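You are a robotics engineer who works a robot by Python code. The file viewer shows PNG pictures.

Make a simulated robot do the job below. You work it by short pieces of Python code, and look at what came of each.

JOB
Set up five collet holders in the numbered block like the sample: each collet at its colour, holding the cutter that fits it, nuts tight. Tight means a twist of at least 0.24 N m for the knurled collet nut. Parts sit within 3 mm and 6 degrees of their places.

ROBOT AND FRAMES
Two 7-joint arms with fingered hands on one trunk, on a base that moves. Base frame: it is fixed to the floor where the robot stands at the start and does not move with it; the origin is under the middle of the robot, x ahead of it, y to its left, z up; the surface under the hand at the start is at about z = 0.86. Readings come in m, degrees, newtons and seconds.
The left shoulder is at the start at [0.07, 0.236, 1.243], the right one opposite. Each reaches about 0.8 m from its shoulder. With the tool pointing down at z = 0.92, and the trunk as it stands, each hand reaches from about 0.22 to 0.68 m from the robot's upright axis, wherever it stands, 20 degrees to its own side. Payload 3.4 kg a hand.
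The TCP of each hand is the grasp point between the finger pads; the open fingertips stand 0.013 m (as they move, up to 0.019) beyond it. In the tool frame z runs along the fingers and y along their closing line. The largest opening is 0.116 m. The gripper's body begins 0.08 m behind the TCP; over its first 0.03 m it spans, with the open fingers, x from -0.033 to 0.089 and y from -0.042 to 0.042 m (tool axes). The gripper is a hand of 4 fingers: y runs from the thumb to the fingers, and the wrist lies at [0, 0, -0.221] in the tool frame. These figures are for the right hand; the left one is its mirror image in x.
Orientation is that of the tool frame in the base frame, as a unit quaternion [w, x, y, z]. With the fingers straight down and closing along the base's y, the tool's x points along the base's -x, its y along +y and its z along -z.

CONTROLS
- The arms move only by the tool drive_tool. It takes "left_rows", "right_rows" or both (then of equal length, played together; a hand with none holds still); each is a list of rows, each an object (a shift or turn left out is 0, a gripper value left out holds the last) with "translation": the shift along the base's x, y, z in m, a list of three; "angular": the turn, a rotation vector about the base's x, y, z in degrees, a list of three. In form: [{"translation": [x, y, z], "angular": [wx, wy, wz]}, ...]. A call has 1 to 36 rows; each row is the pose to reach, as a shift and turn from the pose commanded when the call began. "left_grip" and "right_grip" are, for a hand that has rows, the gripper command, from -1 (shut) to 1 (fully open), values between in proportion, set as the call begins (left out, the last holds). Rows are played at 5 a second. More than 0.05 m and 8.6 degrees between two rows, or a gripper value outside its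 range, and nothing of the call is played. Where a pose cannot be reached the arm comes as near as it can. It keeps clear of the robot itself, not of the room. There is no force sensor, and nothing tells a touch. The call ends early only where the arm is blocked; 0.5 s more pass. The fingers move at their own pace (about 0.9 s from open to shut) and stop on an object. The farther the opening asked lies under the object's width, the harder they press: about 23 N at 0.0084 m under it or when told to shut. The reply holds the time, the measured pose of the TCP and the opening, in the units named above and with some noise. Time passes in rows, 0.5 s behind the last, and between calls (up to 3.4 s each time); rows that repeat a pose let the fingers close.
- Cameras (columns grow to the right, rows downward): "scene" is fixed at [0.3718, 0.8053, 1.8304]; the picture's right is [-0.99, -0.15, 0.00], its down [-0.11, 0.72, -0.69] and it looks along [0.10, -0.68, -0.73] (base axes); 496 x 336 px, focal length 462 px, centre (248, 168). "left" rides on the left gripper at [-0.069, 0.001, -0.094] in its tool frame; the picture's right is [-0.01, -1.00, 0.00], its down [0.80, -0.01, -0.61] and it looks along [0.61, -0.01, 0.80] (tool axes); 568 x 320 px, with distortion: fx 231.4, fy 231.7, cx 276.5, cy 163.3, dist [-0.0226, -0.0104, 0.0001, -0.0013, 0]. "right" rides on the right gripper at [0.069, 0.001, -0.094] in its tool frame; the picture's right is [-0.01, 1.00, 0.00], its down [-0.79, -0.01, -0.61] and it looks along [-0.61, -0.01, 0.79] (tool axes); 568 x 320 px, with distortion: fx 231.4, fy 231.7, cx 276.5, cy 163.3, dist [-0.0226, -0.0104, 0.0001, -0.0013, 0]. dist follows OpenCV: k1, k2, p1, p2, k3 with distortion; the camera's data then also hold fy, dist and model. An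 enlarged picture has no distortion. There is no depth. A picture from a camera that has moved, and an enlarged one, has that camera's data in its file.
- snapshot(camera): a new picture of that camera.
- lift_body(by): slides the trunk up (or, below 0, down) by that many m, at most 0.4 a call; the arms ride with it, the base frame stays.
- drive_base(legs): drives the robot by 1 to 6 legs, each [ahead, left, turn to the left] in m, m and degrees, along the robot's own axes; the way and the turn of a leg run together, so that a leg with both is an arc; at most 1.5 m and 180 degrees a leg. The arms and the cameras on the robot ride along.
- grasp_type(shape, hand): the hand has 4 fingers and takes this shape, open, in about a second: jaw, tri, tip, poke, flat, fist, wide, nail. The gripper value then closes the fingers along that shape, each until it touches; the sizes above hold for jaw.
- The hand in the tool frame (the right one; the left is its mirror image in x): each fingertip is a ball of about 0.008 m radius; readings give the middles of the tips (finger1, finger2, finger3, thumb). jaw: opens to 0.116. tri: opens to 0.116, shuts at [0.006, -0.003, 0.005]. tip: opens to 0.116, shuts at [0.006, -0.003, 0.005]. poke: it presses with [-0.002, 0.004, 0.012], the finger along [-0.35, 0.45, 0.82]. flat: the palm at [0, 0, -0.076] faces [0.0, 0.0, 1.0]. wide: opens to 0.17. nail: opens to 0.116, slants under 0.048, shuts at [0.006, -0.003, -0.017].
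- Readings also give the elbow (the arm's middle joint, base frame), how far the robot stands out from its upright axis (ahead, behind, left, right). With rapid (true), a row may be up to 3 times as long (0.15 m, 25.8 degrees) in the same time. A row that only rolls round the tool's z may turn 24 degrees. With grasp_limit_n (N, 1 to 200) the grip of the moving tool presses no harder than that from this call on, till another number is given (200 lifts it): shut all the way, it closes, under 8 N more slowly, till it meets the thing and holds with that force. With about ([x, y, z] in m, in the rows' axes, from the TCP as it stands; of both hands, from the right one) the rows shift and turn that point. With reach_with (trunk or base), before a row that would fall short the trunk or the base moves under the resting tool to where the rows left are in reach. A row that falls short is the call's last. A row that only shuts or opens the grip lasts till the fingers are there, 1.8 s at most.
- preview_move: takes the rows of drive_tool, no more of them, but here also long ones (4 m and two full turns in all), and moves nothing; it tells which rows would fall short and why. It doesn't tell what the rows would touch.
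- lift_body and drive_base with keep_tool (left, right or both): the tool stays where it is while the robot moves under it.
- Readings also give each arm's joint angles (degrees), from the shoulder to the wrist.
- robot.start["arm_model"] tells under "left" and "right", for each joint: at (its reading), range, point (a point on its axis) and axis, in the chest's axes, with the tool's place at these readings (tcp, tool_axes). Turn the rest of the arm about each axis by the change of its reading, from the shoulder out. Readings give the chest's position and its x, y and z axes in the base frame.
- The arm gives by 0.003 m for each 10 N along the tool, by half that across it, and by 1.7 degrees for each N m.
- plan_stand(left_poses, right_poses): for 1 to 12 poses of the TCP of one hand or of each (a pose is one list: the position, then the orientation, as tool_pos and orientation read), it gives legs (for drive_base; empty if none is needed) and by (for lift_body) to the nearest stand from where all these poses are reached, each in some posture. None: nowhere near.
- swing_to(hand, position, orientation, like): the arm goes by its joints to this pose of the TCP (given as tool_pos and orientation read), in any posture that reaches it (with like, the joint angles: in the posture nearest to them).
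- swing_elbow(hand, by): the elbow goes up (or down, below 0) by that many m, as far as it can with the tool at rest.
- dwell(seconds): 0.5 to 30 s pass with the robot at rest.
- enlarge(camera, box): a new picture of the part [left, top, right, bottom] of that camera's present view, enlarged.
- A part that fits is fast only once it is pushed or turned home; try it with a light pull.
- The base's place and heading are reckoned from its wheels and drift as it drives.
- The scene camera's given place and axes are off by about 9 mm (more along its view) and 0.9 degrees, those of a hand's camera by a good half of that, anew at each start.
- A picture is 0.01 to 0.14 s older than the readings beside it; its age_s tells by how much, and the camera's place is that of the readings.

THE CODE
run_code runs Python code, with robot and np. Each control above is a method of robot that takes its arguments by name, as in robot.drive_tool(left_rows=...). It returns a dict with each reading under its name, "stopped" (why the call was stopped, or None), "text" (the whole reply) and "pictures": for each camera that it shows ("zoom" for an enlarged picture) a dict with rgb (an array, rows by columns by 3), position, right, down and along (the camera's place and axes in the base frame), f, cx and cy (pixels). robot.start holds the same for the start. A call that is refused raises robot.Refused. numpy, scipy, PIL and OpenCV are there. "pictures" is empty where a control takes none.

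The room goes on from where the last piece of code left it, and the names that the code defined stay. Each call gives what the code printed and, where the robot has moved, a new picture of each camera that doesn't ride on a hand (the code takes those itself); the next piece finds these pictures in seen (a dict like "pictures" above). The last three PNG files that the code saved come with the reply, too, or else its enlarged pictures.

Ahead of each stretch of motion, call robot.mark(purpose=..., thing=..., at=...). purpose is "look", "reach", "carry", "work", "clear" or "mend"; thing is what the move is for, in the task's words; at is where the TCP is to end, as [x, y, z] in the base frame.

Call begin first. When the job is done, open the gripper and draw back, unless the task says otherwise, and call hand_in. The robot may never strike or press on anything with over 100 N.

Request:
begin()

```text
The code runs in /workdir/runs/start0.
t: 0.0
left_tool_pos: [0.4515, 0.1867, 1.1596]
left_orientation: [0.0, -0.001, 1.0, -0.001]
left_grip_width: 0.1159
left_shape: jaw
left_fingertips: [[-0.0192, 0.0656, 0.0045], [0.0193, 0.0661, 0.0053], [0.0185, -0.0659, 0.0051], [-0.0192, -0.0661, 0.0048]]
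left_joint angles: [103.2, 47.3, -81.5, 102.7, -76.9, 105.5, -32.1]
left_elbow: [0.2715, 0.4157, 1.2971]
right_tool_pos: [0.5376, -0.1875, 1.2037]
right_orientation: [-0.001, 0.0, 1.0, 0.0]
right_grip_width: 0.1162
right_shape: jaw
right_fingertips: [[0.0189, 0.0661, 0.0053], [-0.019, 0.0659, 0.0048], [-0.0185, -0.0651, 0.0053], [0.0193, -0.0659, 0.0052]]
right_joint angles: [108.1, 32.6, -84.6, 72.4, -79.6, 108.7, 132.3]
right_elbow: [0.3025, -0.3589, 1.3244]
trunk travel left (down, up): [-0.75, 0.19]
robot x, y, heading: [0.0023, 0.0008, -0.2]
stands out: [0.588, 0.263, 0.486, 0.427]
chest position: [0.0047, 0.0001, 1.2436]
chest axes: [[1.0, 0.0, -0.0031], [0.0, 1.0, -0.0001], [0.0031, 0.0001, 1.0]]
at 0 s; pictures: scene
```

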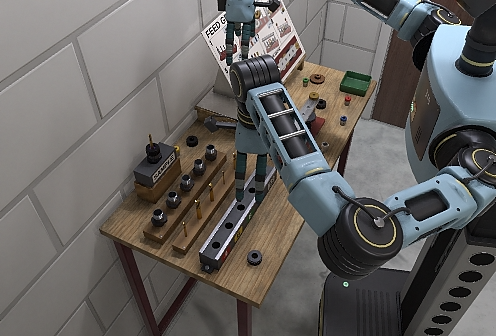

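```python
import numpy as np, cv2
from PIL import Image
print(robot.start.keys())
def save(p,name,scale=1):
    im=Image.fromarray(p['rgb'])
    if scale!=1: im=im.resize((int(im.width*scale),int(im.height*scale)),Image.LANCZOS)
    im.save(name)
r=robot.snapshot(camera='left'); print(r['text']); pl=r['pictures']['left']; save(pl,'l.png',2)
r=robot.snapshot(camera='right'); pr=r['pictures']['right']; save(pr,'r.png',2)
r=robot.enlarge(camera='scene',box=[90,110,310,310]); z=r['pictures']['zoom']; print({k:v for k,v in z.items() if k!='rgb'}, z['rgb'].shape); save(z,'z.png')
print({k:v for k,v in pl.items() if k!='rgb'})
print(robot.start['arm_model'])
```

```text
dict_keys(['stopped', 'text', 't', 'left_tool_pos', 'left_orientation', 'left_grip_width', 'left_shape', 'left_fingertips', 'left_joint angles', 'left_elbow', 'right_tool_pos', 'right_orientation', 'right_grip_width', 'right_shape', 'right_fingertips', 'right_joint angles', 'right_elbow', 'trunk travel left (down, up)', 'robot x, y, heading', 'stands out', 'chest position', 'chest axes', 'pictures', 'arm_model'])
taken
{'position': array([0.3718, 0.8053, 1.8304]), 'right': array([-0.9883, -0.1524,  0.    ]), 'down': array([-0.1106,  0.7168, -0.6884]), 'along': array([ 0.1049, -0.6804, -0.7253]), 'f': 775.4, 'cx': 328.6, 'cy': 97.4, 'age_s': 0.099} (336, 496, 3)
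{'position': array([0.5221, 0.1874, 1.2544]), 'right': array([ 1.070e-02, -9.999e-01, -1.000e-04]), 'down': array([-0.7943, -0.0086,  0.6074]), 'along': array([-0.6074, -0.0064, -0.7944]), 'f': 231.4, 'cx': 276.5, 'cy': 163.3, 'fy': 231.7, 'dist': array([-0.0226, -0.0104,  0.0001, -0.0013,  0.    ]), 'model': 'radial', 'age_s': 0.041}
{'left': {'at': [103.23, 47.34, -81.53, 102.69, -76.95, 105.49, -32.13], 'range': [[-66.0, 170.0], [-23.0, 147.0], [-147.0, 147.0], [2.0, 144.0], [-164.0, 164.0], [-115.0, 115.0], [-172.0, 172.0]], 'point': [[0.0661, 0.169, 0.0003], [0.0661, 0.2359, 0.0003], [0.1202, 0.2963, 0.0132], [0.2657, 0.4178, 0.0523], [0.3381, 0.355, 0.0848], [0.4438, 0.1867, 0.1405], [0.4441, 0.1867, 0.0855]], 'axis': [[0.0, -1.0, -0.0001], [-0.2319, -0.0001, 0.9727], [-0.6592, -0.7353, -0.1573], [0.3347, -0.0996, -0.937], [-0.5122, 0.8154, -0.2696], [0.8461, 0.533, 0.0045], [-0.0053, -0.0001, 1.0]], 'slides': [False, False, False, False, False, False, False], 'tcp': [0.445, 0.1867, -0.0809], 'tool_axes': [[-1.0, -0.0012, -0.0053], [-0.0012, 1.0, 0.0001], [0.0053, 0.0001, -1.0]]}, 'right': {'at': [108.07, 32.6, -84.62, 72.42, -79.63, 108.71, 132.25], 'range': [[-66.0, 170.0], [-23.0, 147.0], [-147.0, 147.0], [2.0, 144.0], [-164.0, 164.0], [-115.0, 115.0], [-172.0, 172.0]], 'point': [[0.0661, -0.1694, 0.0003], [0.0661, -0.2363, 0.0003], [0.1317, -0.2805, 0.0219], [0.2987, -0.3596, 0.0798], [0.3843, -0.3197, 0.1163], [0.5286, -0.1882, 0.1833], [0.5289, -0.1882, 0.1283]], 'axis': [[0.0, -1.0, -0.0001], [0.3131, 0.0001, -0.9497], [0.8001, -0.5388, 0.2637], [-0.3596, -0.079, 0.9297], [0.6993, 0.6369, 0.3246], [-0.6725, 0.7401, -0.0035], [0.0053, 0.0001, -1.0]], 'slides': [False, False, False, False, False, False, False], 'tcp': [0.5298, -0.1882, -0.0381], 'tool_axes': [[-1.0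, -0.0001, -0.0053], [-0.0001, 1.0, 0.0001], [0.0053, 0.0001, -1.0]]}}
at 0 s; pictures: l.png, r.png, z.png
```

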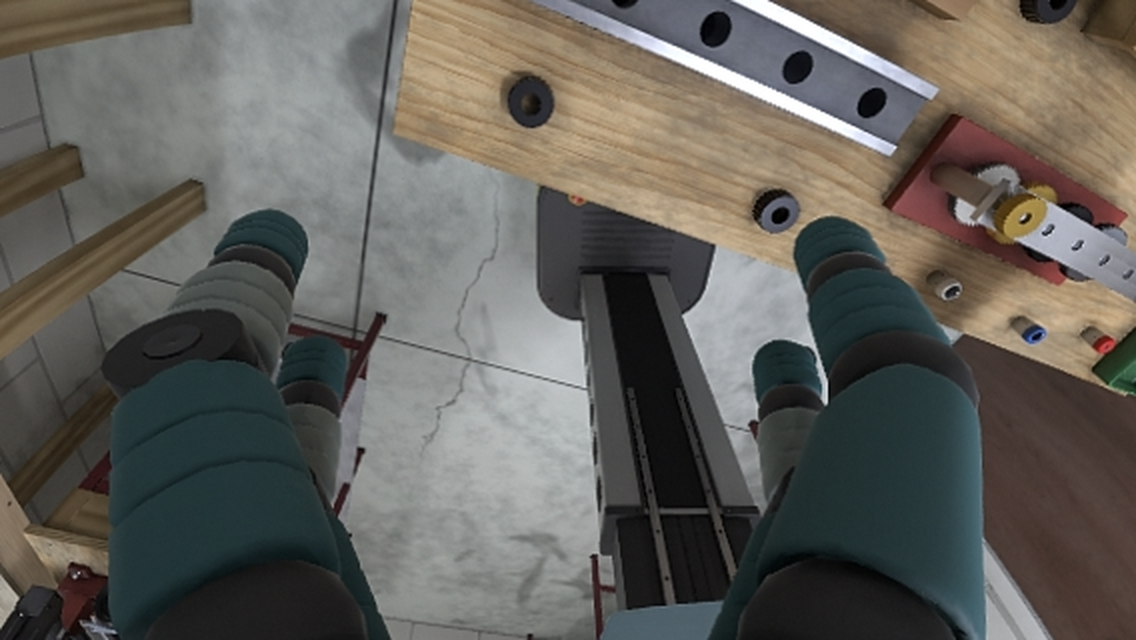

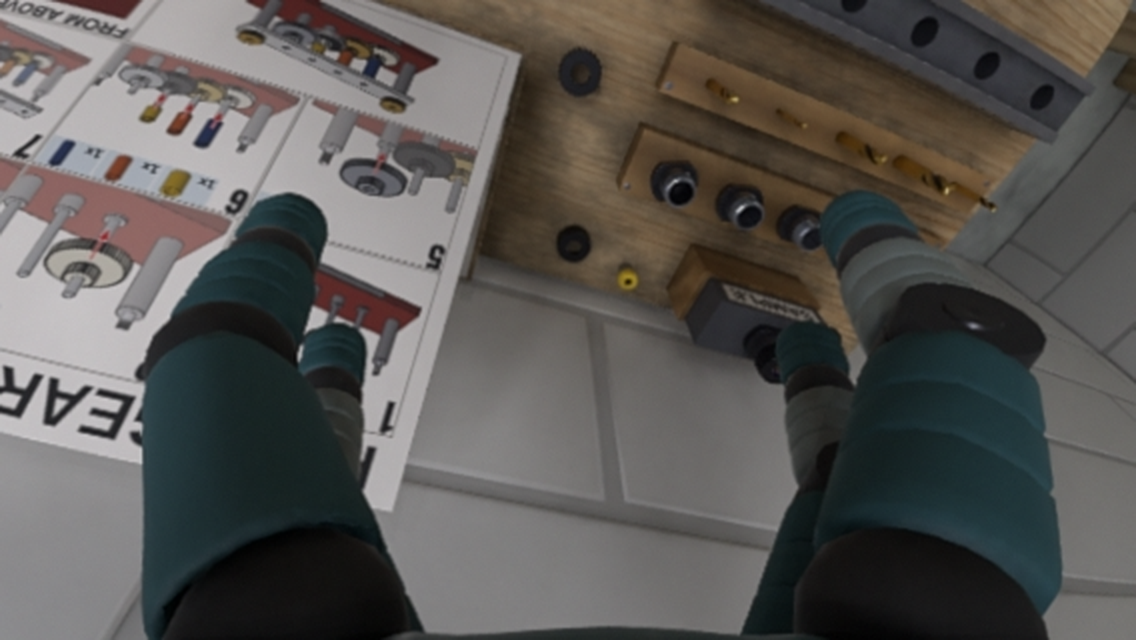

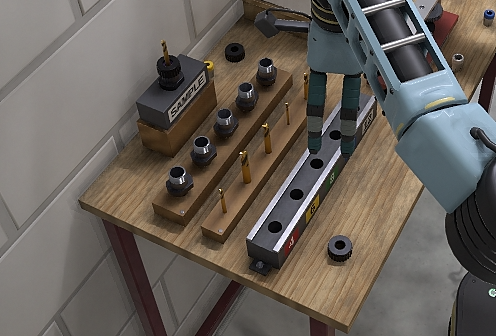

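```python
def zoom(cam,box,name=None,scale=2):
    r=robot.enlarge(camera=cam,box=box); z=r['pictures']['zoom']
    if name: save(z,name,scale)
    return z
z1=zoom('scene',[120,120,222,200],'z1.png')
z2=zoom('scene',[135,170,245,260],'z2.png')
z3=zoom('scene',[185,190,285,280],'z3.png')
```

```text
at 0 s; pictures: z1.png, z2.png, z3.png
```

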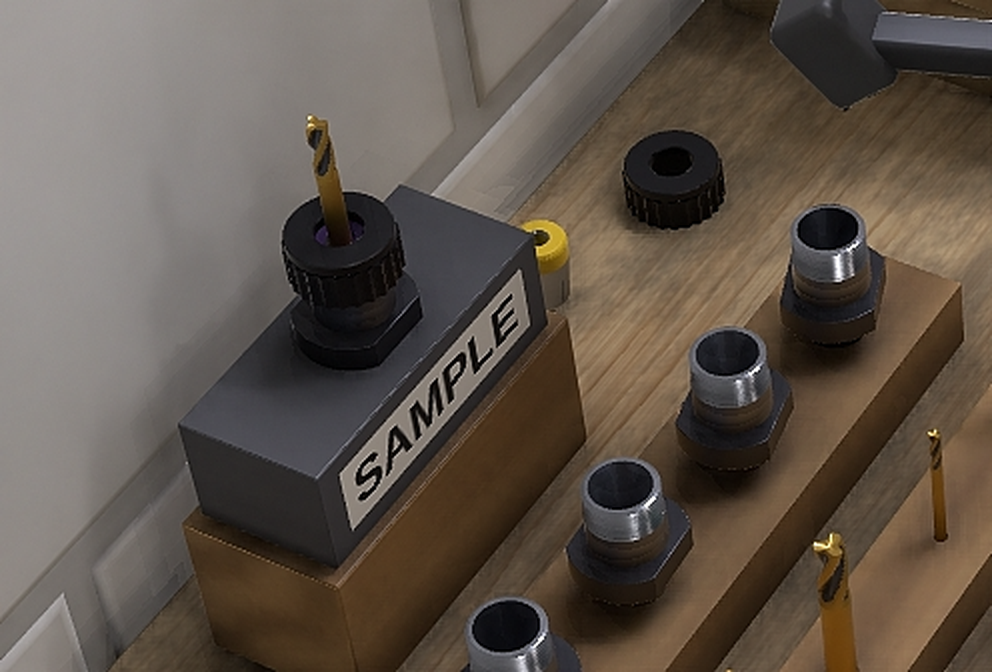

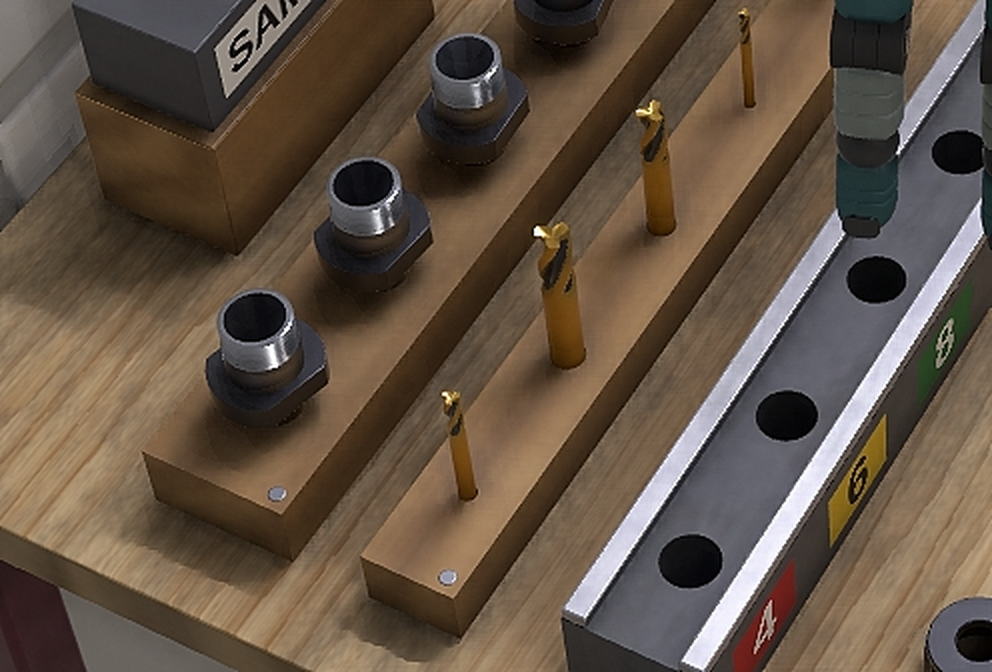

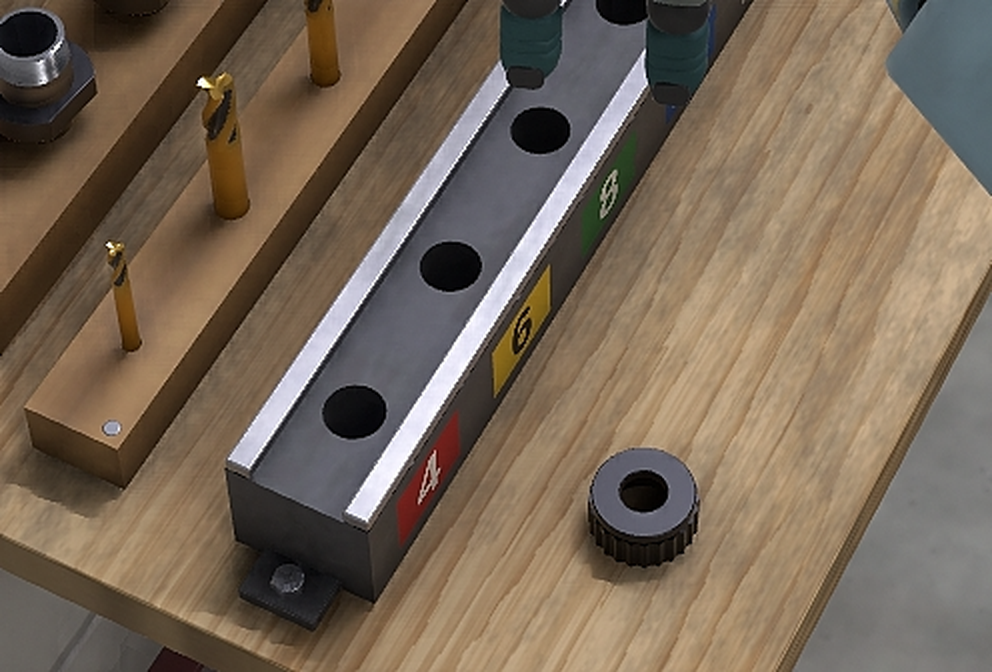

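```python
z4=zoom('scene',[280,55,385,150],'z4.png')
z5=zoom('scene',[180,80,280,160],'z5.png')
z6=zoom('scene',[190,0,330,110],'z6.png')
```

```text
at 0 s; pictures: z4.png, z5.png, z6.png
```

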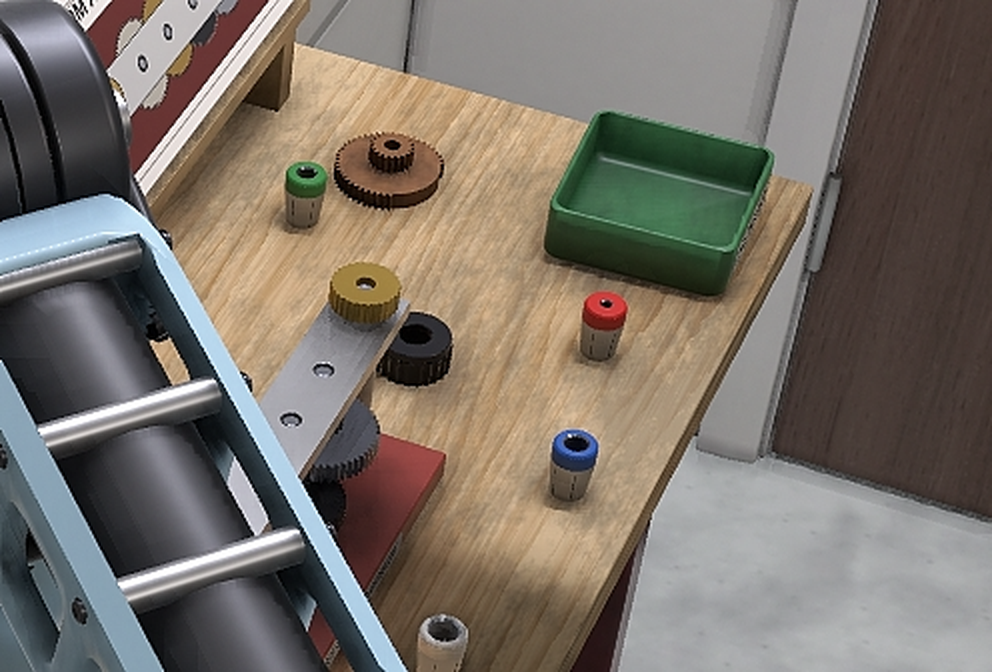

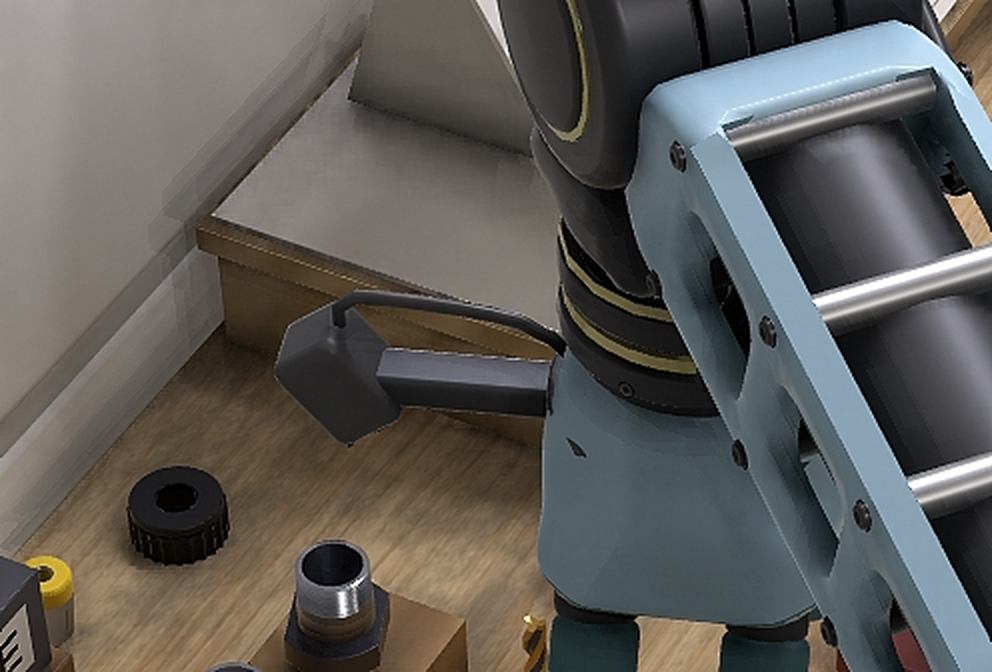

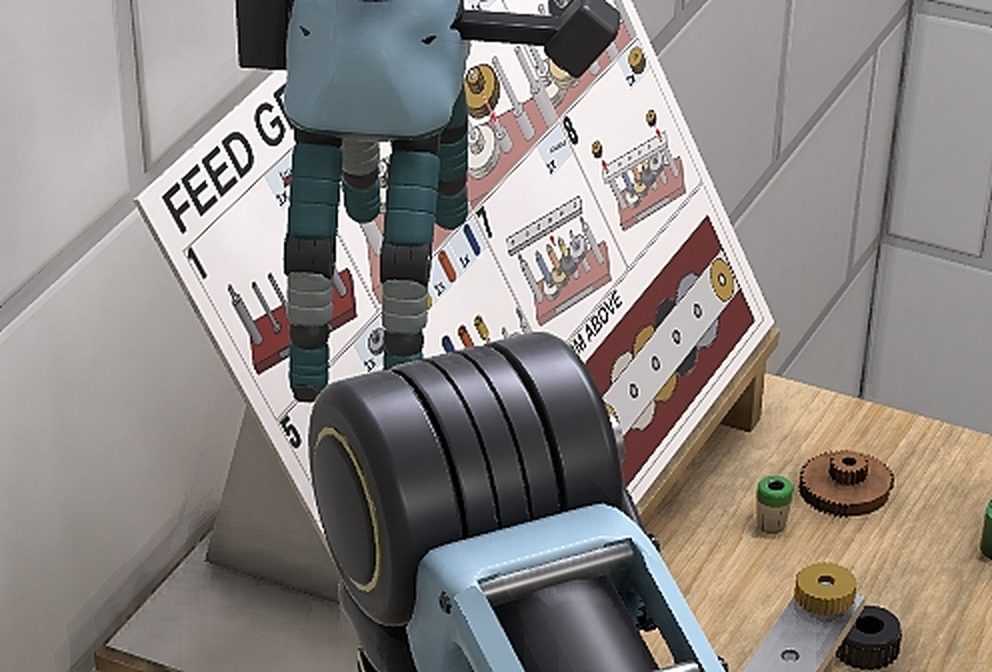

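```python
l1=zoom('left',[230,0,400,110],'l1.png')
l2=zoom('left',[360,0,530,125],'l2.png')
l3=zoom('left',[440,90,568,200],'l3.png')
print(l1['rgb'].shape,{k:v for k,v in l1.items() if k!='rgb'})
```

```text
(319, 568, 3) {'position': array([0.5221, 0.1874, 1.2544]), 'right': array([ 1.070e-02, -9.999e-01, -1.000e-04]), 'down': array([-0.7943, -0.0086,  0.6074]), 'along': array([-0.6074, -0.0064, -0.7944]), 'f': 645.6, 'cx': 172.0, 'cy': 467.7, 'age_s': 0.041}
at 0 s; pictures: l1.png, l2.png, l3.png
```

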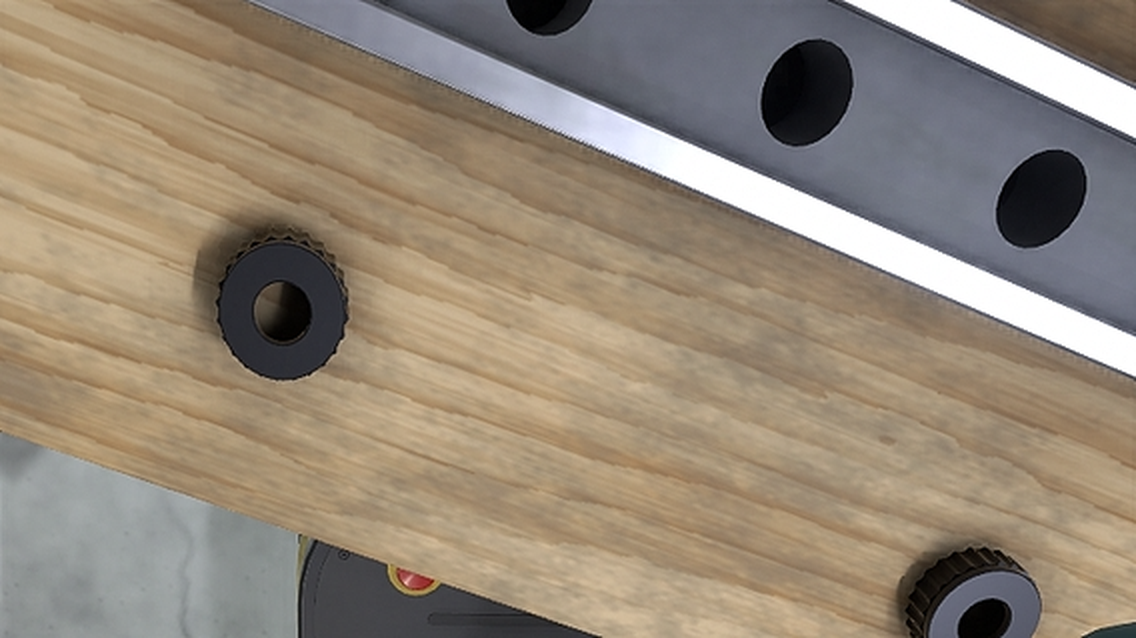

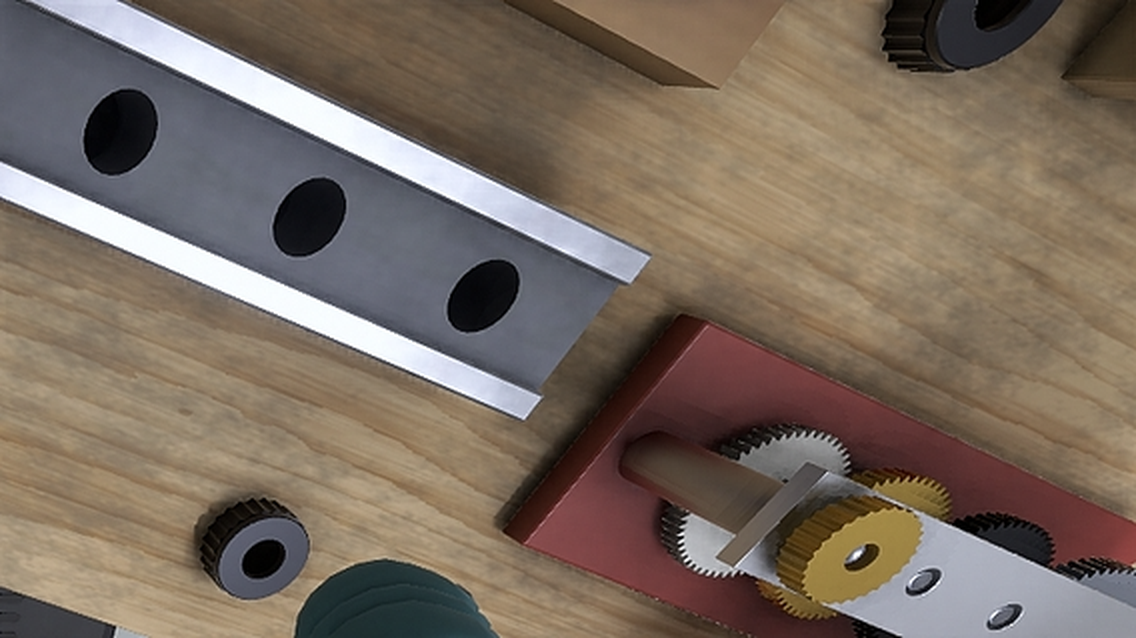

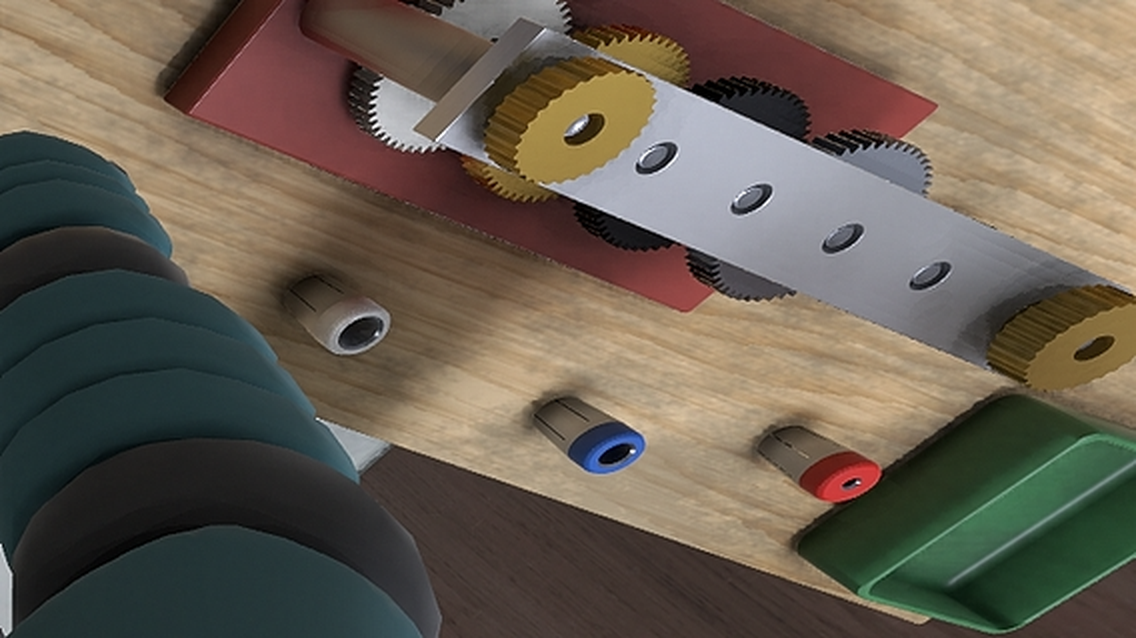

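```python
r1=zoom('right',[260,10,420,150],'r1.png')
r2=zoom('right',[380,0,560,130],'r2.png')
r3=zoom('right',[280,100,430,200],'r3.png')
```

```text
at 0 s; pictures: r1.png, r2.png, r3.png
```

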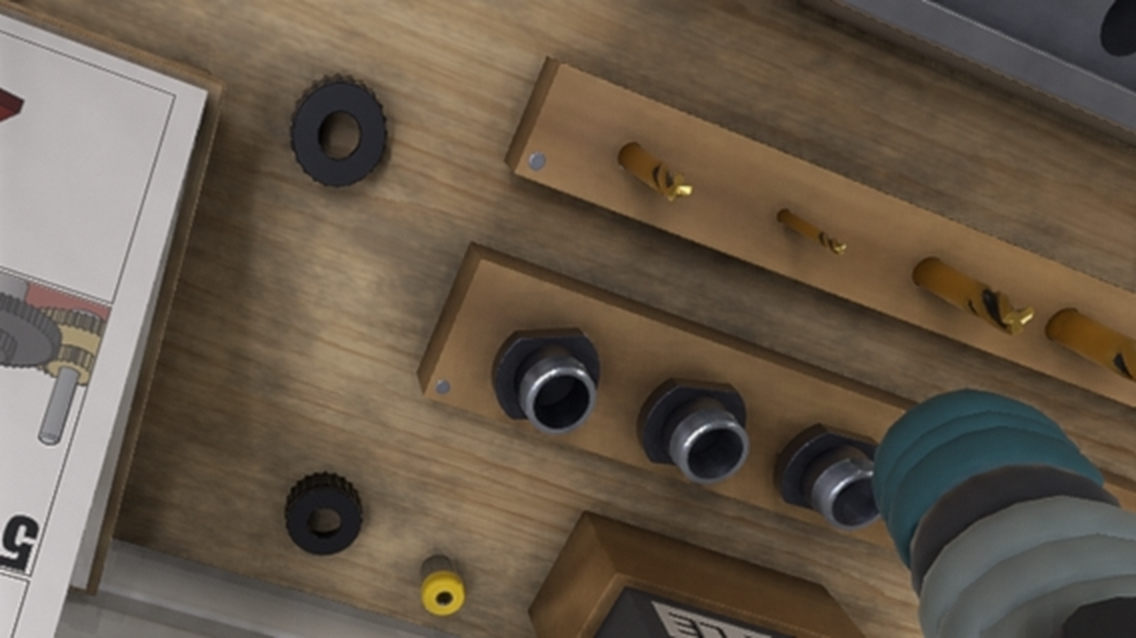

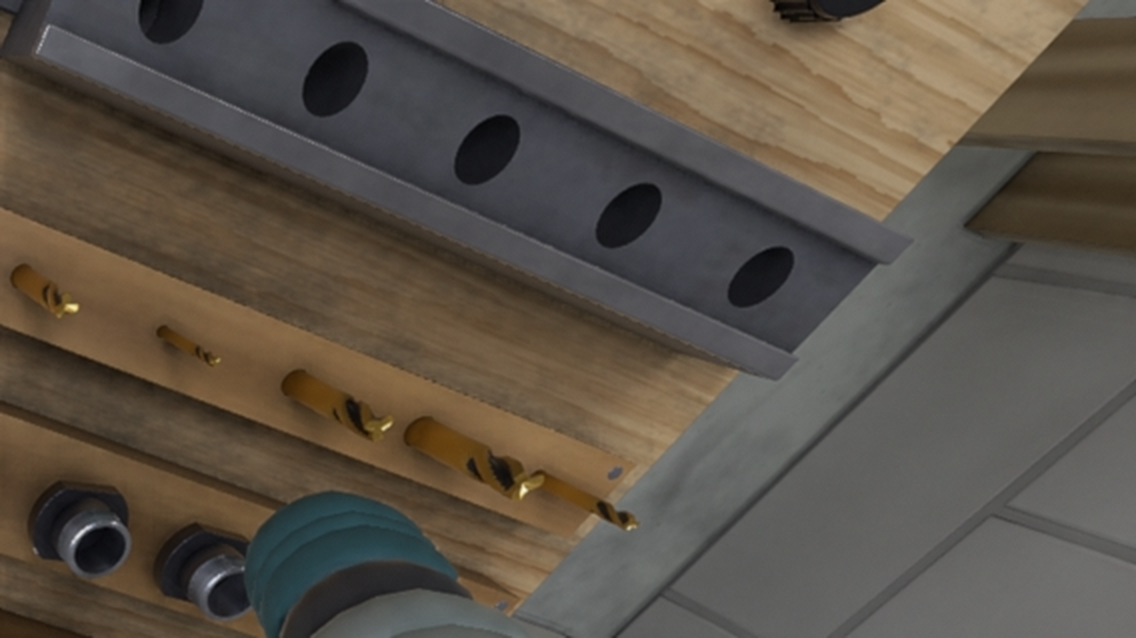

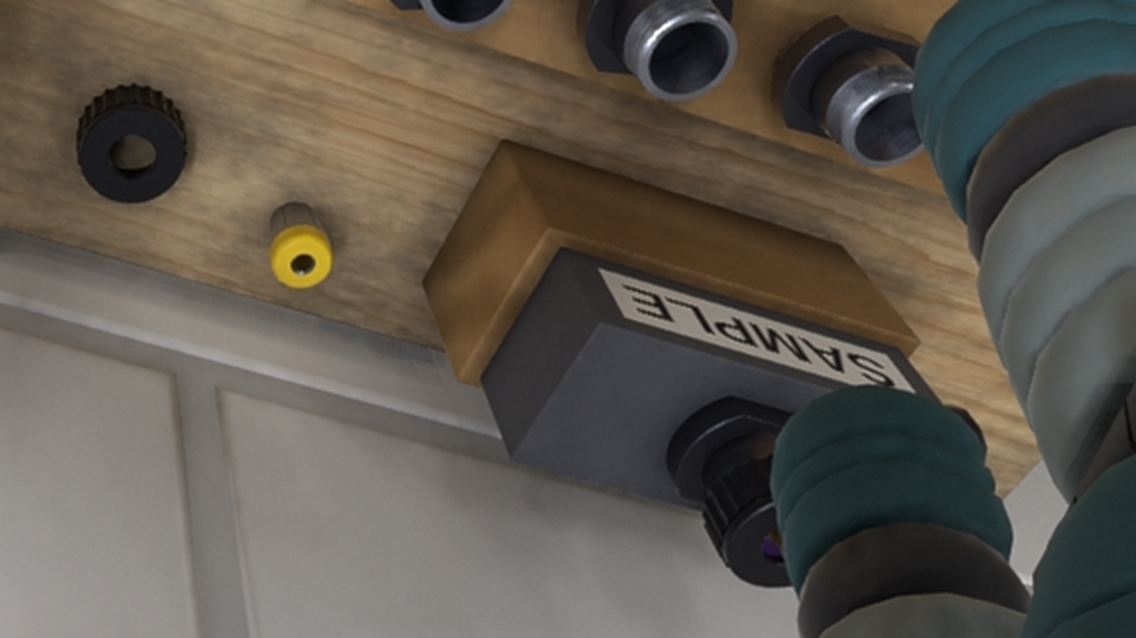

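```python
np.set_printoptions(precision=4,suppress=True,linewidth=160)
def ray(p,u,v,s=2):
    # u,v in saved picture scaled by s
    u=(u+0.5)/s-0.5; v=(v+0.5)/s-0.5
    if 'dist' in p and p.get('dist') is not None:
        K=np.array([[p['f'],0,p['cx']],[0,p['fy'],p['cy']],[0,0,1]])
        x,y=cv2.undistortPoints(np.array([[[u,v]]],float),K,np.array(p['dist']))[0,0]
    else:
        x=(u-p['cx'])/p['f']; y=(v-p['cy'])/p['f']
    d=x*np.array(p['right'])+y*np.array(p['down'])+np.array(p['along'])
    return np.array(p['position'],float),d/np.linalg.norm(d)
def onz(p,u,v,z,s=2):
    o,d=ray(p,u,v,s); return o+d*(z-o[2])/d[2]
def tri(*obs):
    A=np.zeros((3,3));b=np.zeros(3);R=[]
    for ob in obs:
        o,d=ray(*ob); M=np.eye(3)-np.outer(d,d); A+=M;b+=M@o;R.append((M,o))
    x=np.linalg.solve(A,b)
    return x,[round(float(np.linalg.norm(M@(x-o)))*1000,1) for M,o in R]
print('hole1',tri((z3,354,411),(r2,761,277)))
print('hole2',tri((z3,450,266),(r2,629,215)))
print('hole3',tri((z3,540,130),(r2,487,149),(l1,807,92),))
print('hole3 lr',tri((r2,487,149),(l2,120,131)))
print('hole4 lr',tri((r2,335,78),(l2,309,216)))
print('nutA',tri((z3,643,490),(l1,282,312)))
print('nut back',tri((z1,672,162),(r3,132,154)))
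print('yellow',tri((z1,540,236),(r3,303,264)))
print('holder5',tri((z1,829,228),(r1,558,396)))
print('holder4',tri((z1,727,352),(r1,714,448)))
print('holder3',tri((z1,622,484),(r3,878,120)))
print('blue',tri((z4,575,443),(l3,616,453)))
print('red',tri((z4,605,304),(l3,850,484)))
print('white',tri((z4,443,630),(l3,360,331)))
print('cut base 12',tri((z2,568,358),(r2,420,432)))
print('cut top 12',tri((z2,553,236),(r2,530,485)))
print('cut top 10',tri((z2,650,111),(r2,378,427)))
print('cut top 4',tri((z2,744,14),(r2,212,360)))
print('cut top 6',tri((z2,450,398),(r2,629,522)))
print('nutC lr',tri((r1,339,135),(l2,1000,8)))
for n,a in dict(nutB=(l2,263,559,0.877),nutC=(r1,339,135,0.877),nutE=(z4,417,331,0.877),green=(z4,306,172,0.89),h1=(z2,255,316,0.93),h2=(z2,363,183,0.93)).items(): print(n,onz(*a))
print('table corner',onz(pl,394,132,0.86),onz(z4,812,186,0.86),onz(z4,296,44,0.86), onz(z,78,200,0.86,1),onz(z,348,327,0.86,1))
```

```text
hole1 (array([0.5382, 0.2024, 0.9094]), [3.6, 3.6])
hole2 (array([0.5181, 0.142 , 0.9098]), [3.8, 3.8])
hole3 (array([0.4979, 0.0824, 0.91  ]), [4.0, 3.8, 1.2])
hole3 lr (array([0.496 , 0.0832, 0.907 ]), [1.6, 1.6])
hole4 lr (array([0.4758, 0.0231, 0.9069]), [1.6, 1.6])
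nutA (array([0.4477, 0.2033, 0.8886]), [1.0, 1.0])
nut back (array([ 0.687 , -0.1698,  0.8852]), [5.9, 5.9])
yellow (array([ 0.7201, -0.1146,  0.8966]), [5.2, 5.2])
holder5 (array([ 0.609 , -0.0894,  0.9414]), [6.0, 6.0])
holder4 (array([ 0.6295, -0.0287,  0.9409]), [6.0, 6.0])
holder3 (array([0.6506, 0.0291, 0.9378]), [5.2, 5.2])
blue (array([ 0.2465, -0.3131,  0.9049]), [4.4, 4.4])
red (array([ 0.2335, -0.4116,  0.9056]), [5.2, 5.2])
white (array([ 0.2996, -0.1855,  0.9067]), [3.2, 3.2])
cut base 12 (array([0.5991, 0.1167, 0.8909]), [3.6, 3.6])
cut top 12 (array([0.5986, 0.1168, 0.9562]), [4.1, 4.1])
cut top 10 (array([0.579 , 0.0551, 0.952 ]), [4.6, 4.6])
cut top 4 (array([ 0.5587, -0.0054,  0.9398]), [4.5, 4.5])
cut top 6 (array([0.6193, 0.176 , 0.9422]), [4.4, 4.4])
nutC lr (array([ 0.5281, -0.1663,  0.8829]), [0.5, 0.5])
nutB [ 0.3581 -0.0126  0.877 ]
nutC [ 0.5295 -0.1661  0.877 ]
nutE [ 0.3169 -0.4237  0.877 ]
green [ 0.3764 -0.5227  0.89  ]
h1 [0.6992 0.1433 0.93  ]
h2 [0.6791 0.0821 0.93  ]
table corner [0.4192 0.3163 0.86  ] [ 0.1263 -0.5917  0.86  ] [ 0.3894 -0.6778  0.86  ] [0.8588 0.1678 0.86  ] [0.4213 0.3124 0.86  ]
at 0 s; pictures: none, as the robot has not moved
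```

```python
za=zoom('scene',[200,150,496,336],'za.png')
zb=zoom('left',[200,60,400,320],'zb.png')
zc=zoom('scene',[205,115,305,215],'zc.png')
print(robot.start['text'])
import inspect
print([m for m in dir(robot) if not m.startswith('_')])
```

```text
t: 0.0
left_tool_pos: [0.4515, 0.1867, 1.1596]
left_orientation: [0.0, -0.001, 1.0, -0.001]
left_grip_width: 0.1159
left_shape: jaw
left_fingertips: [[-0.0192, 0.0656, 0.0045], [0.0193, 0.0661, 0.0053], [0.0185, -0.0659, 0.0051], [-0.0192, -0.0661, 0.0048]]
left_joint angles: [103.2, 47.3, -81.5, 102.7, -76.9, 105.5, -32.1]
left_elbow: [0.2715, 0.4157, 1.2971]
right_tool_pos: [0.5376, -0.1875, 1.2037]
right_orientation: [-0.001, 0.0, 1.0, 0.0]
right_grip_width: 0.1162
right_shape: jaw
right_fingertips: [[0.0189, 0.0661, 0.0053], [-0.019, 0.0659, 0.0048], [-0.0185, -0.0651, 0.0053], [0.0193, -0.0659, 0.0052]]
right_joint angles: [108.1, 32.6, -84.6, 72.4, -79.6, 108.7, 132.3]
right_elbow: [0.3025, -0.3589, 1.3244]
trunk travel left (down, up): [-0.75, 0.19]
robot x, y, heading: [0.0023, 0.0008, -0.2]
stands out: [0.588, 0.263, 0.486, 0.427]
chest position: [0.0047, 0.0001, 1.2436]
chest axes: [[1.0, 0.0, -0.0031], [0.0, 1.0, -0.0001], [0.0031, 0.0001, 1.0]]
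['Refused', 'start']
at 0 s; pictures: za.png, zb.png, zc.png
```

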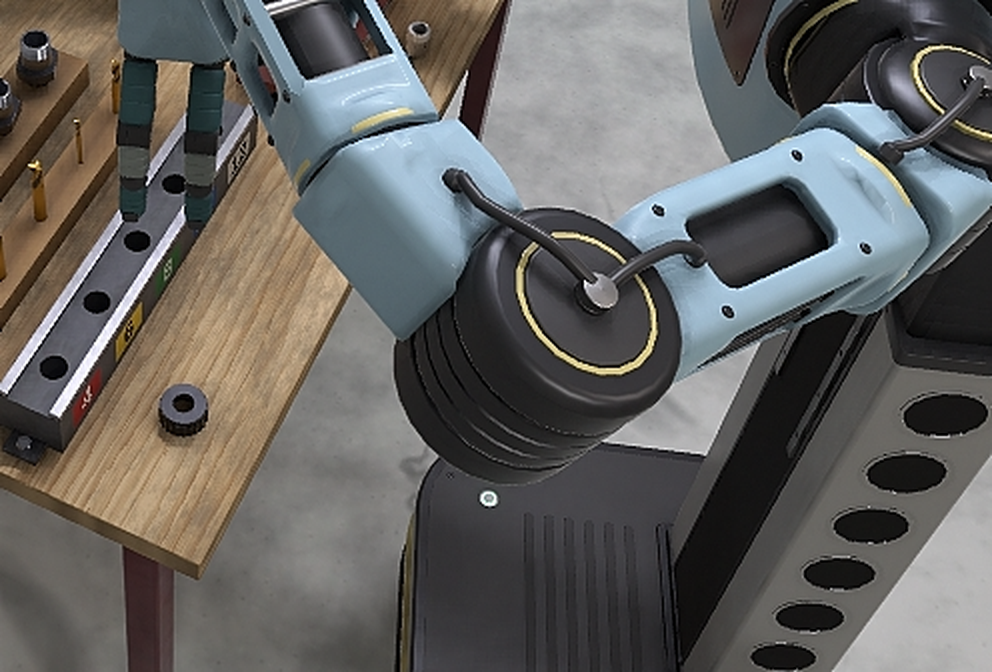

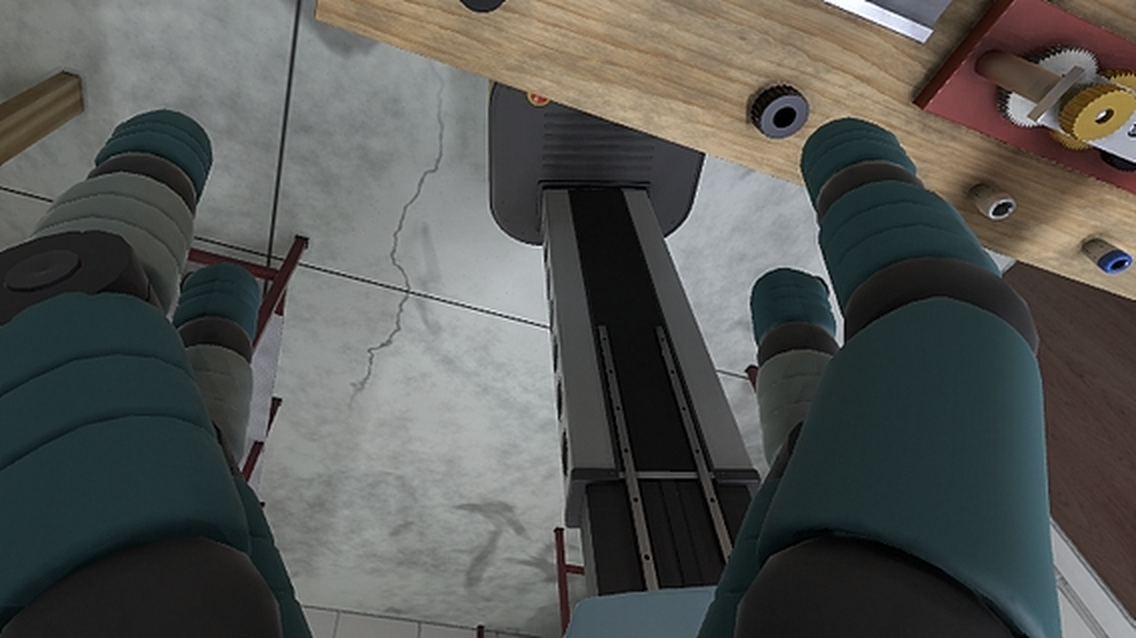

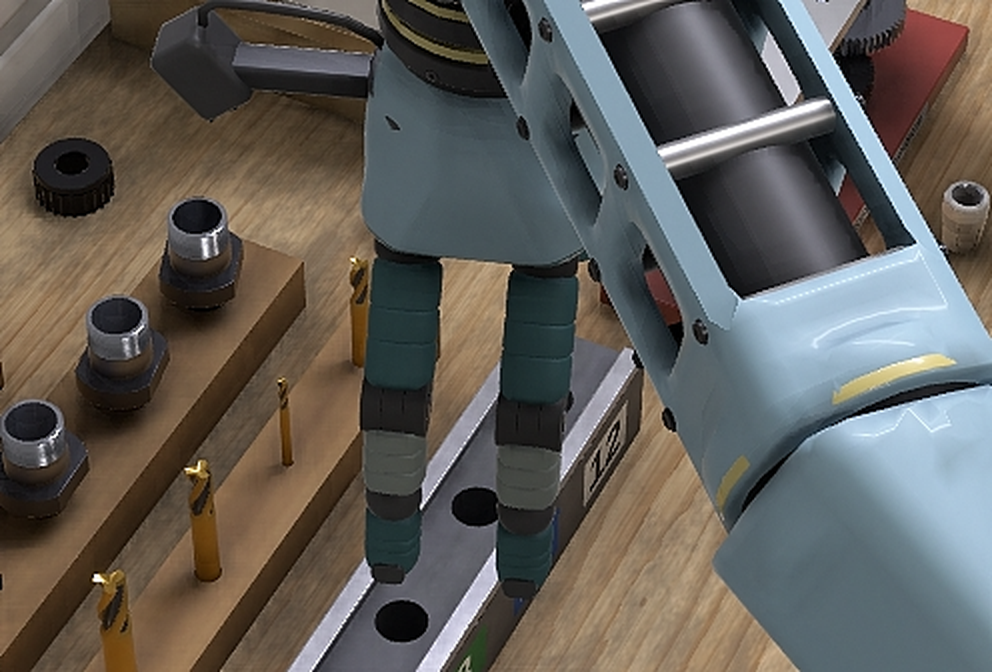

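```python
from scipy.spatial.transform import Rotation as Rot
from scipy.optimize import least_squares
for zz in (0.15,0.2,0.25,0.3):
    print(zz,'scene front corner',onz(za,425,470,zz),onz(za,415,660,zz),onz(za,690,455,zz),'left cam',onz(zb,491,150,zz),onz(zb,702,165,zz),onz(zb,520,240,zz))
th=np.radians(-18.6); U=np.array([np.cos(th),np.sin(th),0]); V=np.array([-np.sin(th),np.cos(th),0])
def uv(p): return np.array([p@U,p@V,p[2]])
for zz in (0.8,0.7,0.6,0.5): print('leg',zz,uv(onz(za,125,600,zz)),uv(onz(za,172,600,zz)))
AM=robot.start['arm_model']
def fk(h,q):
    m=AM[h]; R=np.eye(3); t=np.zeros(3); pts=[]
    for i in range(7):
        a=np.array(m['axis'][i]); a=a/np.linalg.norm(a); p=np.array(m['point'][i])
        pts.append(R@p+t)
        Ri=Rot.from_rotvec(a*np.radians(q[i]-m['at'][i])).as_matrix()
        t=t+R@(p-Ri@p); R=R@Ri
    return R@np.array(m['tcp'])+t, R@np.array(m['tool_axes']).T, pts
def Rdown(yaw):
    return Rot.from_euler('z',yaw,degrees=True).as_matrix()@np.diag([-1,1,-1.])
def ik(h,p,R,q0=None,w=0.0003):
    m=AM[h]; lo,hi=np.array(m['range']).T
    q0=np.clip(np.array(m['at'] if q0 is None else q0,float),lo+1,hi-1)
    def f(q):
        pp,RR,_=fk(h,q); return np.r_[(pp-p)*100,Rot.from_matrix(RR@R.T).as_rotvec()*30,(q-q0)[:6]*w]
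    s=least_squares(f,q0,bounds=(lo,hi)); return s.x,np.linalg.norm(s.fun[:3])*10,np.degrees(np.linalg.norm(s.fun[3:6])/30)
items=dict(h1=(.4456,.363,.95),h3=(.4456,.237,.95),h5=(.4456,.11,.95),H1=(.612,.363,.94),H5=(.612,.11,.94),nA=(.359,.335,.88),nB=(.343,.102,.88),nC=(.555,.011,.88),nD=(.705,.058,.88),nE=(.435,-.30,.88),yel=(.719,.121,.89),wh=(.343,-.08,.89),bl=(.334,-.218,.89),red=(.353,-.316,.89),gr=(.523,-.375,.89))
def test(bu,bv,hd,cz=1.2436):
    Rb=Rot.from_euler('z',hd,degrees=True).as_matrix()
    for h in ('left','right'):
        for k,p in items.items():
            if h=='left' and p[1]<0: continue
            out=[]
            for dz in (0,0.10):
                pc=Rb.T@(np.array(p)+[0,0,dz]-[bu,bv,cz])
                best=None
                q,e,a=ik(h,pc,Rdown((180 if h=='left' else 0)*0 + (0 if h=='left' else 90)))
                out.append((q.round(0),round(e,1),round(a,1)))
            print(h,k,*out)
test(0.10,0.10,0)
```

```text
0.15 scene front corner [ 0.2023 -0.2179  0.15  ] [0.2046 0.0254 0.15  ] [-0.1206 -0.2889  0.15  ] left cam [-0.0407  0.2203  0.15  ] [-0.0726 -0.2499  0.15  ] [-0.284   0.1512  0.15  ]
0.2 scene front corner [ 0.2074 -0.1875  0.2   ] [0.2096 0.0486 0.2   ] [-0.1059 -0.2563  0.2   ] left cam [-0.0153  0.2188  0.2   ] [-0.0457 -0.2301  0.2   ] [-0.2475  0.1528  0.2   ]
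0.25 scene front corner [ 0.2124 -0.1571  0.25  ] [0.2146 0.0718 0.25  ] [-0.0913 -0.2238  0.25  ] left cam [0.0102 0.2173 0.25  ] [-0.0188 -0.2103  0.25  ] [-0.211   0.1544  0.25  ]
0.3 scene front corner [ 0.2174 -0.1266  0.3   ] [0.2195 0.095  0.3   ] [-0.0766 -0.1912  0.3   ] left cam [0.0357 0.2158 0.3   ] [ 0.0082 -0.1905  0.3   ] [-0.1745  0.1561  0.3   ]
leg 0.8 [0.3484 0.4489 0.8   ] [0.3189 0.4337 0.8   ]
leg 0.7 [0.3729 0.4069 0.7   ] [0.3406 0.3902 0.7   ]
leg 0.6 [0.3975 0.3649 0.6   ] [0.3623 0.3467 0.6   ]
leg 0.5 [0.422  0.3229 0.5   ] [0.384  0.3032 0.5   ]
left h1 (array([  84.,   76.,  -99.,  132., -101.,   80.,  -34.]), np.float64(0.0), np.float64(0.0)) (array([ 94.,  78., -89., 133., -85.,  93., -34.]), np.float64(0.0), np.float64(0.0))
left h3 (array([  83.,   50.,  -97.,  128., -102.,   83.,  -11.]), np.float64(0.0), np.float64(0.0)) (array([ 93.,  51., -87., 130., -85.,  93., -11.]), np.float64(0.0), np.float64(0.0))
left h5 (array([  83.,   22.,  -97.,  113., -100.,   84.,    2.]), np.float64(0.0), np.float64(0.0)) (array([ 93.,  23., -88., 115., -86.,  92.,   2.]), np.float64(0.0), np.float64(0.0))
left H1 (array([ 82.,  50., -94.,  88., -94.,  80., -51.]), np.float64(0.0), np.float64(0.0)) (array([ 92.,  52., -90.,  91., -89.,  92., -51.]), np.float64(0.0), np.float64(0.0))
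left H5 (array([ 83.,  10., -95.,  70., -94.,  82., -30.]), np.float64(0.0), np.float64(0.0)) (array([ 92.,  11., -90.,  72., -88.,  91., -29.]), np.float64(0.0), np.float64(0.0))
left nA (array([  73.,   77., -110.,  143., -123.,   72.,  -18.]), np.float64(0.0), np.float64(0.0)) (array([  53.,   78.,  -64.,  144., -100.,   91.,  -25.]), np.float64(24.2), np.float64(3.4))
left nB (array([  74.,   17., -108.,  123., -115.,   80.,   21.]), np.float64(0.0), np.float64(0.0)) (array([ 85.,  18., -96., 130., -98.,  87.,  23.]), np.float64(0.0), np.float64(0.0))
left nC (array([  76.,   -6., -100.,   61.,  -98.,   77.,  -20.]), np.float64(0.0), np.float64(0.0)) (array([ 87.,  -3., -94.,  69., -92.,  85., -17.]), np.float64(0.0), np.float64(0.0))
left nD (array([  76.,  -21., -101.,   11.,  -87.,   72.,  -57.]), np.float64(28.7), np.float64(3.9)) (array([  87.,  -22., -109.,   11.,  -73.,   82.,  -58.]), np.float64(18.2), np.float64(2.5))
left yel (array([  77.,  -15., -103.,   11.,  -83.,   74.,  -63.]), np.float64(18.5), np.float64(2.5)) (array([  88.,  -15., -101.,   11.,  -80.,   85.,  -63.]), np.float64(9.2), np.float64(1.3))
right h1 (array([  75.,  -23.,  -90.,   65., -105.,   84.,   88.]), np.float64(41.8), np.float64(5.8)) (array([ 95., -23., -90.,  66., -85.,  84.,  89.]), np.float64(41.1), np.float64(5.8))
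right h3 (array([ 84.,  -9., -98.,  83., -95.,  82.,  92.]), np.float64(0.0), np.float64(0.0)) (array([ 95.,  -8., -89.,  84., -85.,  91.,  93.]), np.float64(0.0), np.float64(0.0))
right h5 (array([ 84.,  18., -98., 110., -98.,  83.,  93.]), np.float64(0.0), np.float64(0.0)) (array([ 94.,  18., -89., 111., -86.,  91.,  93.]), np.float64(0.0), np.float64(0.0))
right H1 (array([  78.,  -23.,  -90.,   42., -101.,   75.,   66.]), np.float64(78.4), np.float64(10.6)) (array([ 92., -23., -90.,  43., -89.,  80.,  66.]), np.float64(74.9), np.float64(10.4))
right H5 (array([ 83.,   6., -96.,  66., -93.,  81.,  60.]), np.float64(0.0), np.float64(0.0)) (array([ 93.,   7., -91.,  68., -87.,  91.,  61.]), np.float64(0.0), np.float64(0.0))
right nA (array([  53.,  -23.,  -90.,   72., -127.,   90.,   94.]), np.float64(21.5), np.float64(3.0)) (array([  77.,  -23.,  -90.,   80., -102.,   89.,  102.]), np.float64(23.2), np.float64(3.3))
right nB (array([  77.,   15., -109.,  122., -113.,   78.,  112.]), np.float64(0.0), np.float64(0.0)) (array([ 87.,  17., -97., 129., -97.,  86., 113.]), np.float64(0.0), np.float64(0.0))
right nC (array([  78.,   29., -100.,   93., -101.,   75.,   66.]), np.float64(0.0), np.float64(0.0)) (array([ 87.,  32., -95.,  99., -93.,  85.,  67.]), np.float64(0.0), np.float64(0.0))
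right nD (array([  77.,  -14., -108.,   11.,  -78.,   74.,   25.]), np.float64(6.9), np.float64(0.9)) (array([ 86.,  -6., -94.,  27., -89.,  85.,  33.]), np.float64(0.0), np.float64(0.0))
right nE (array([  83.,   92., -111.,  118., -104.,   66.,   29.]), np.float64(0.0), np.float64(0.0)) (array([  93.,   99., -101.,  125.,  -95.,   84.,   27.]), np.float64(0.0), np.float64(0.0))
right yel (array([  78.,  -19., -111.,   11.,  -75.,   72.,   30.]), np.float64(29.3), np.float64(4.0)) (array([  88.,  -19., -105.,   11.,  -77.,   83.,   30.]), np.float64(20.0), np.float64(2.8))
right wh (array([  48.,   65.,  -85.,  144., -126.,   86.,   80.]), np.float64(4.7), np.float64(0.5)) (array([  55.,   59.,  -66.,  144., -101.,  102.,   81.]), np.float64(30.0), np.float64(4.2))
right bl (array([  42.,  100.,  -81.,  144., -118.,   62.,   51.]), np.float64(4.1), np.float64(0.5)) (array([ 50., 107., -63., 144., -89.,  76.,  40.]), np.float64(29.3), np.float64(4.1))
right red (array([  83.,  111., -113.,  131., -109.,   66.,   24.]), np.float64(0.0), np.float64(0.0)) (array([  94.,  119., -101.,  138.,  -97.,   87.,   19.]), np.float64(0.0), np.float64(0.0))
right gr (array([  82.,   79., -105.,   90.,  -91.,   68.,   11.]), np.float64(0.0), np.float64(0.0)) (array([ 93.,  84., -99.,  96., -90.,  84.,  11.]), np.float64(0.0), np.float64(0.0))
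at 0 s; pictures: none, as the robot has not moved
```

```python
import time
t0=time.time()
# fast numeric IK with margin (right arm; left is its mirror image)
mR=AM['right']; AXr=np.array(mR['axis']); AXr/=np.linalg.norm(AXr,axis=1)[:,None]
def rotm(a,t):
    K=np.array([[0,-a[2],a[1]],[a[2],0,-a[0]],[-a[1],a[0],0]]); return np.eye(3)+np.sin(t)*K+(1-np.cos(t))*K@K
def fkj(h,q):
    m=AM[h]; R=np.eye(3); t=np.zeros(3); P=[];A=[]
    for i in range(7):
        a=np.array(m['axis'][i]); a=a/np.linalg.norm(a); p=np.array(m['point'][i])
        P.append(R@p+t);A.append(R@a)
        Ri=rotm(a,np.radians(q[i]-m['at'][i])); t=t+R@(p-Ri@p); R=R@Ri
    p=R@np.array(m['tcp'])+t; A=np.array(A);P=np.array(P)
    return p,R@np.array(m['tool_axes']).T,np.vstack([np.cross(A,p-P).T,A.T]),P
q=np.array(mR['at']); p,R,J,P=fkj('right',q)
print('sh',P[1],'upper',np.linalg.norm(P[3]-P[1]),'fore',np.linalg.norm(P[5]-P[3]))
for e in (2,10,15,20,25,30,135,140,144):
    q2=q.copy();q2[3]=e; P=fkj('right',q2)[3]; print(e,np.linalg.norm(P[5]-P[1]).round(4),end='; ')
print()
for lat in (0.45,0.4,0.35,0.3,0.25,0.2):
    row=[]
    for fw in (0.2,0.25,0.3,0.35,0.4,0.45,0.5):
        qq,e,a=ik('right',np.array([0.066+fw,-0.236+lat,0.96-1.2436]),Rdown(90))
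        row.append((int(qq[1]),int(qq[3]),round(float(e),0)))
    print(lat,row)
print(time.time()-t0)
```

```text
sh [ 0.0661 -0.2363  0.0003] upper 0.2750016363587679 fore 0.3048675450093039
2 0.5779; 10 0.5798; 15 0.5796; 20 0.5782; 25 0.5758; 30 0.5722; 135 0.2751; 140 0.2527; 144 0.2345; 
0.45 [(-22, 77, 9.0), (-22, 69, 8.0), (-22, 60, 12.0), (-22, 52, 21.0), (-22, 44, 34.0), (-22, 38, 51.0), (-22, 32, 71.0)]
0.4 [(-15, 89, 0.0), (-14, 81, 0.0), (-15, 70, 0.0), (-18, 56, 0.0), (-22, 40, 6.0), (-22, 33, 24.0), (-22, 27, 46.0)]
0.35 [(-5, 102, 0.0), (-4, 94, 0.0), (-4, 84, 0.0), (-6, 72, 0.0), (-11, 56, 0.0), (-22, 28, 0.0), (-22, 21, 24.0)]
0.3 [(4, 113, 0.0), (6, 105, 0.0), (6, 96, 0.0), (4, 84, 0.0), (0, 70, 0.0), (-6, 51, 0.0), (-22, 14, 4.0)]
0.25 [(15, 123, 0.0), (16, 115, 0.0), (16, 105, 0.0), (14, 94, 0.0), (11, 81, 0.0), (5, 64, 0.0), (-5, 39, 0.0)]
0.2 [(26, 131, 0.0), (27, 123, 0.0), (26, 113, 0.0), (24, 102, 0.0), (20, 89, 0.0), (15, 73, 0.0), (6, 52, 0.0)]
11.756186723709106
at 0 s; pictures: none, as the robot has not moved
```

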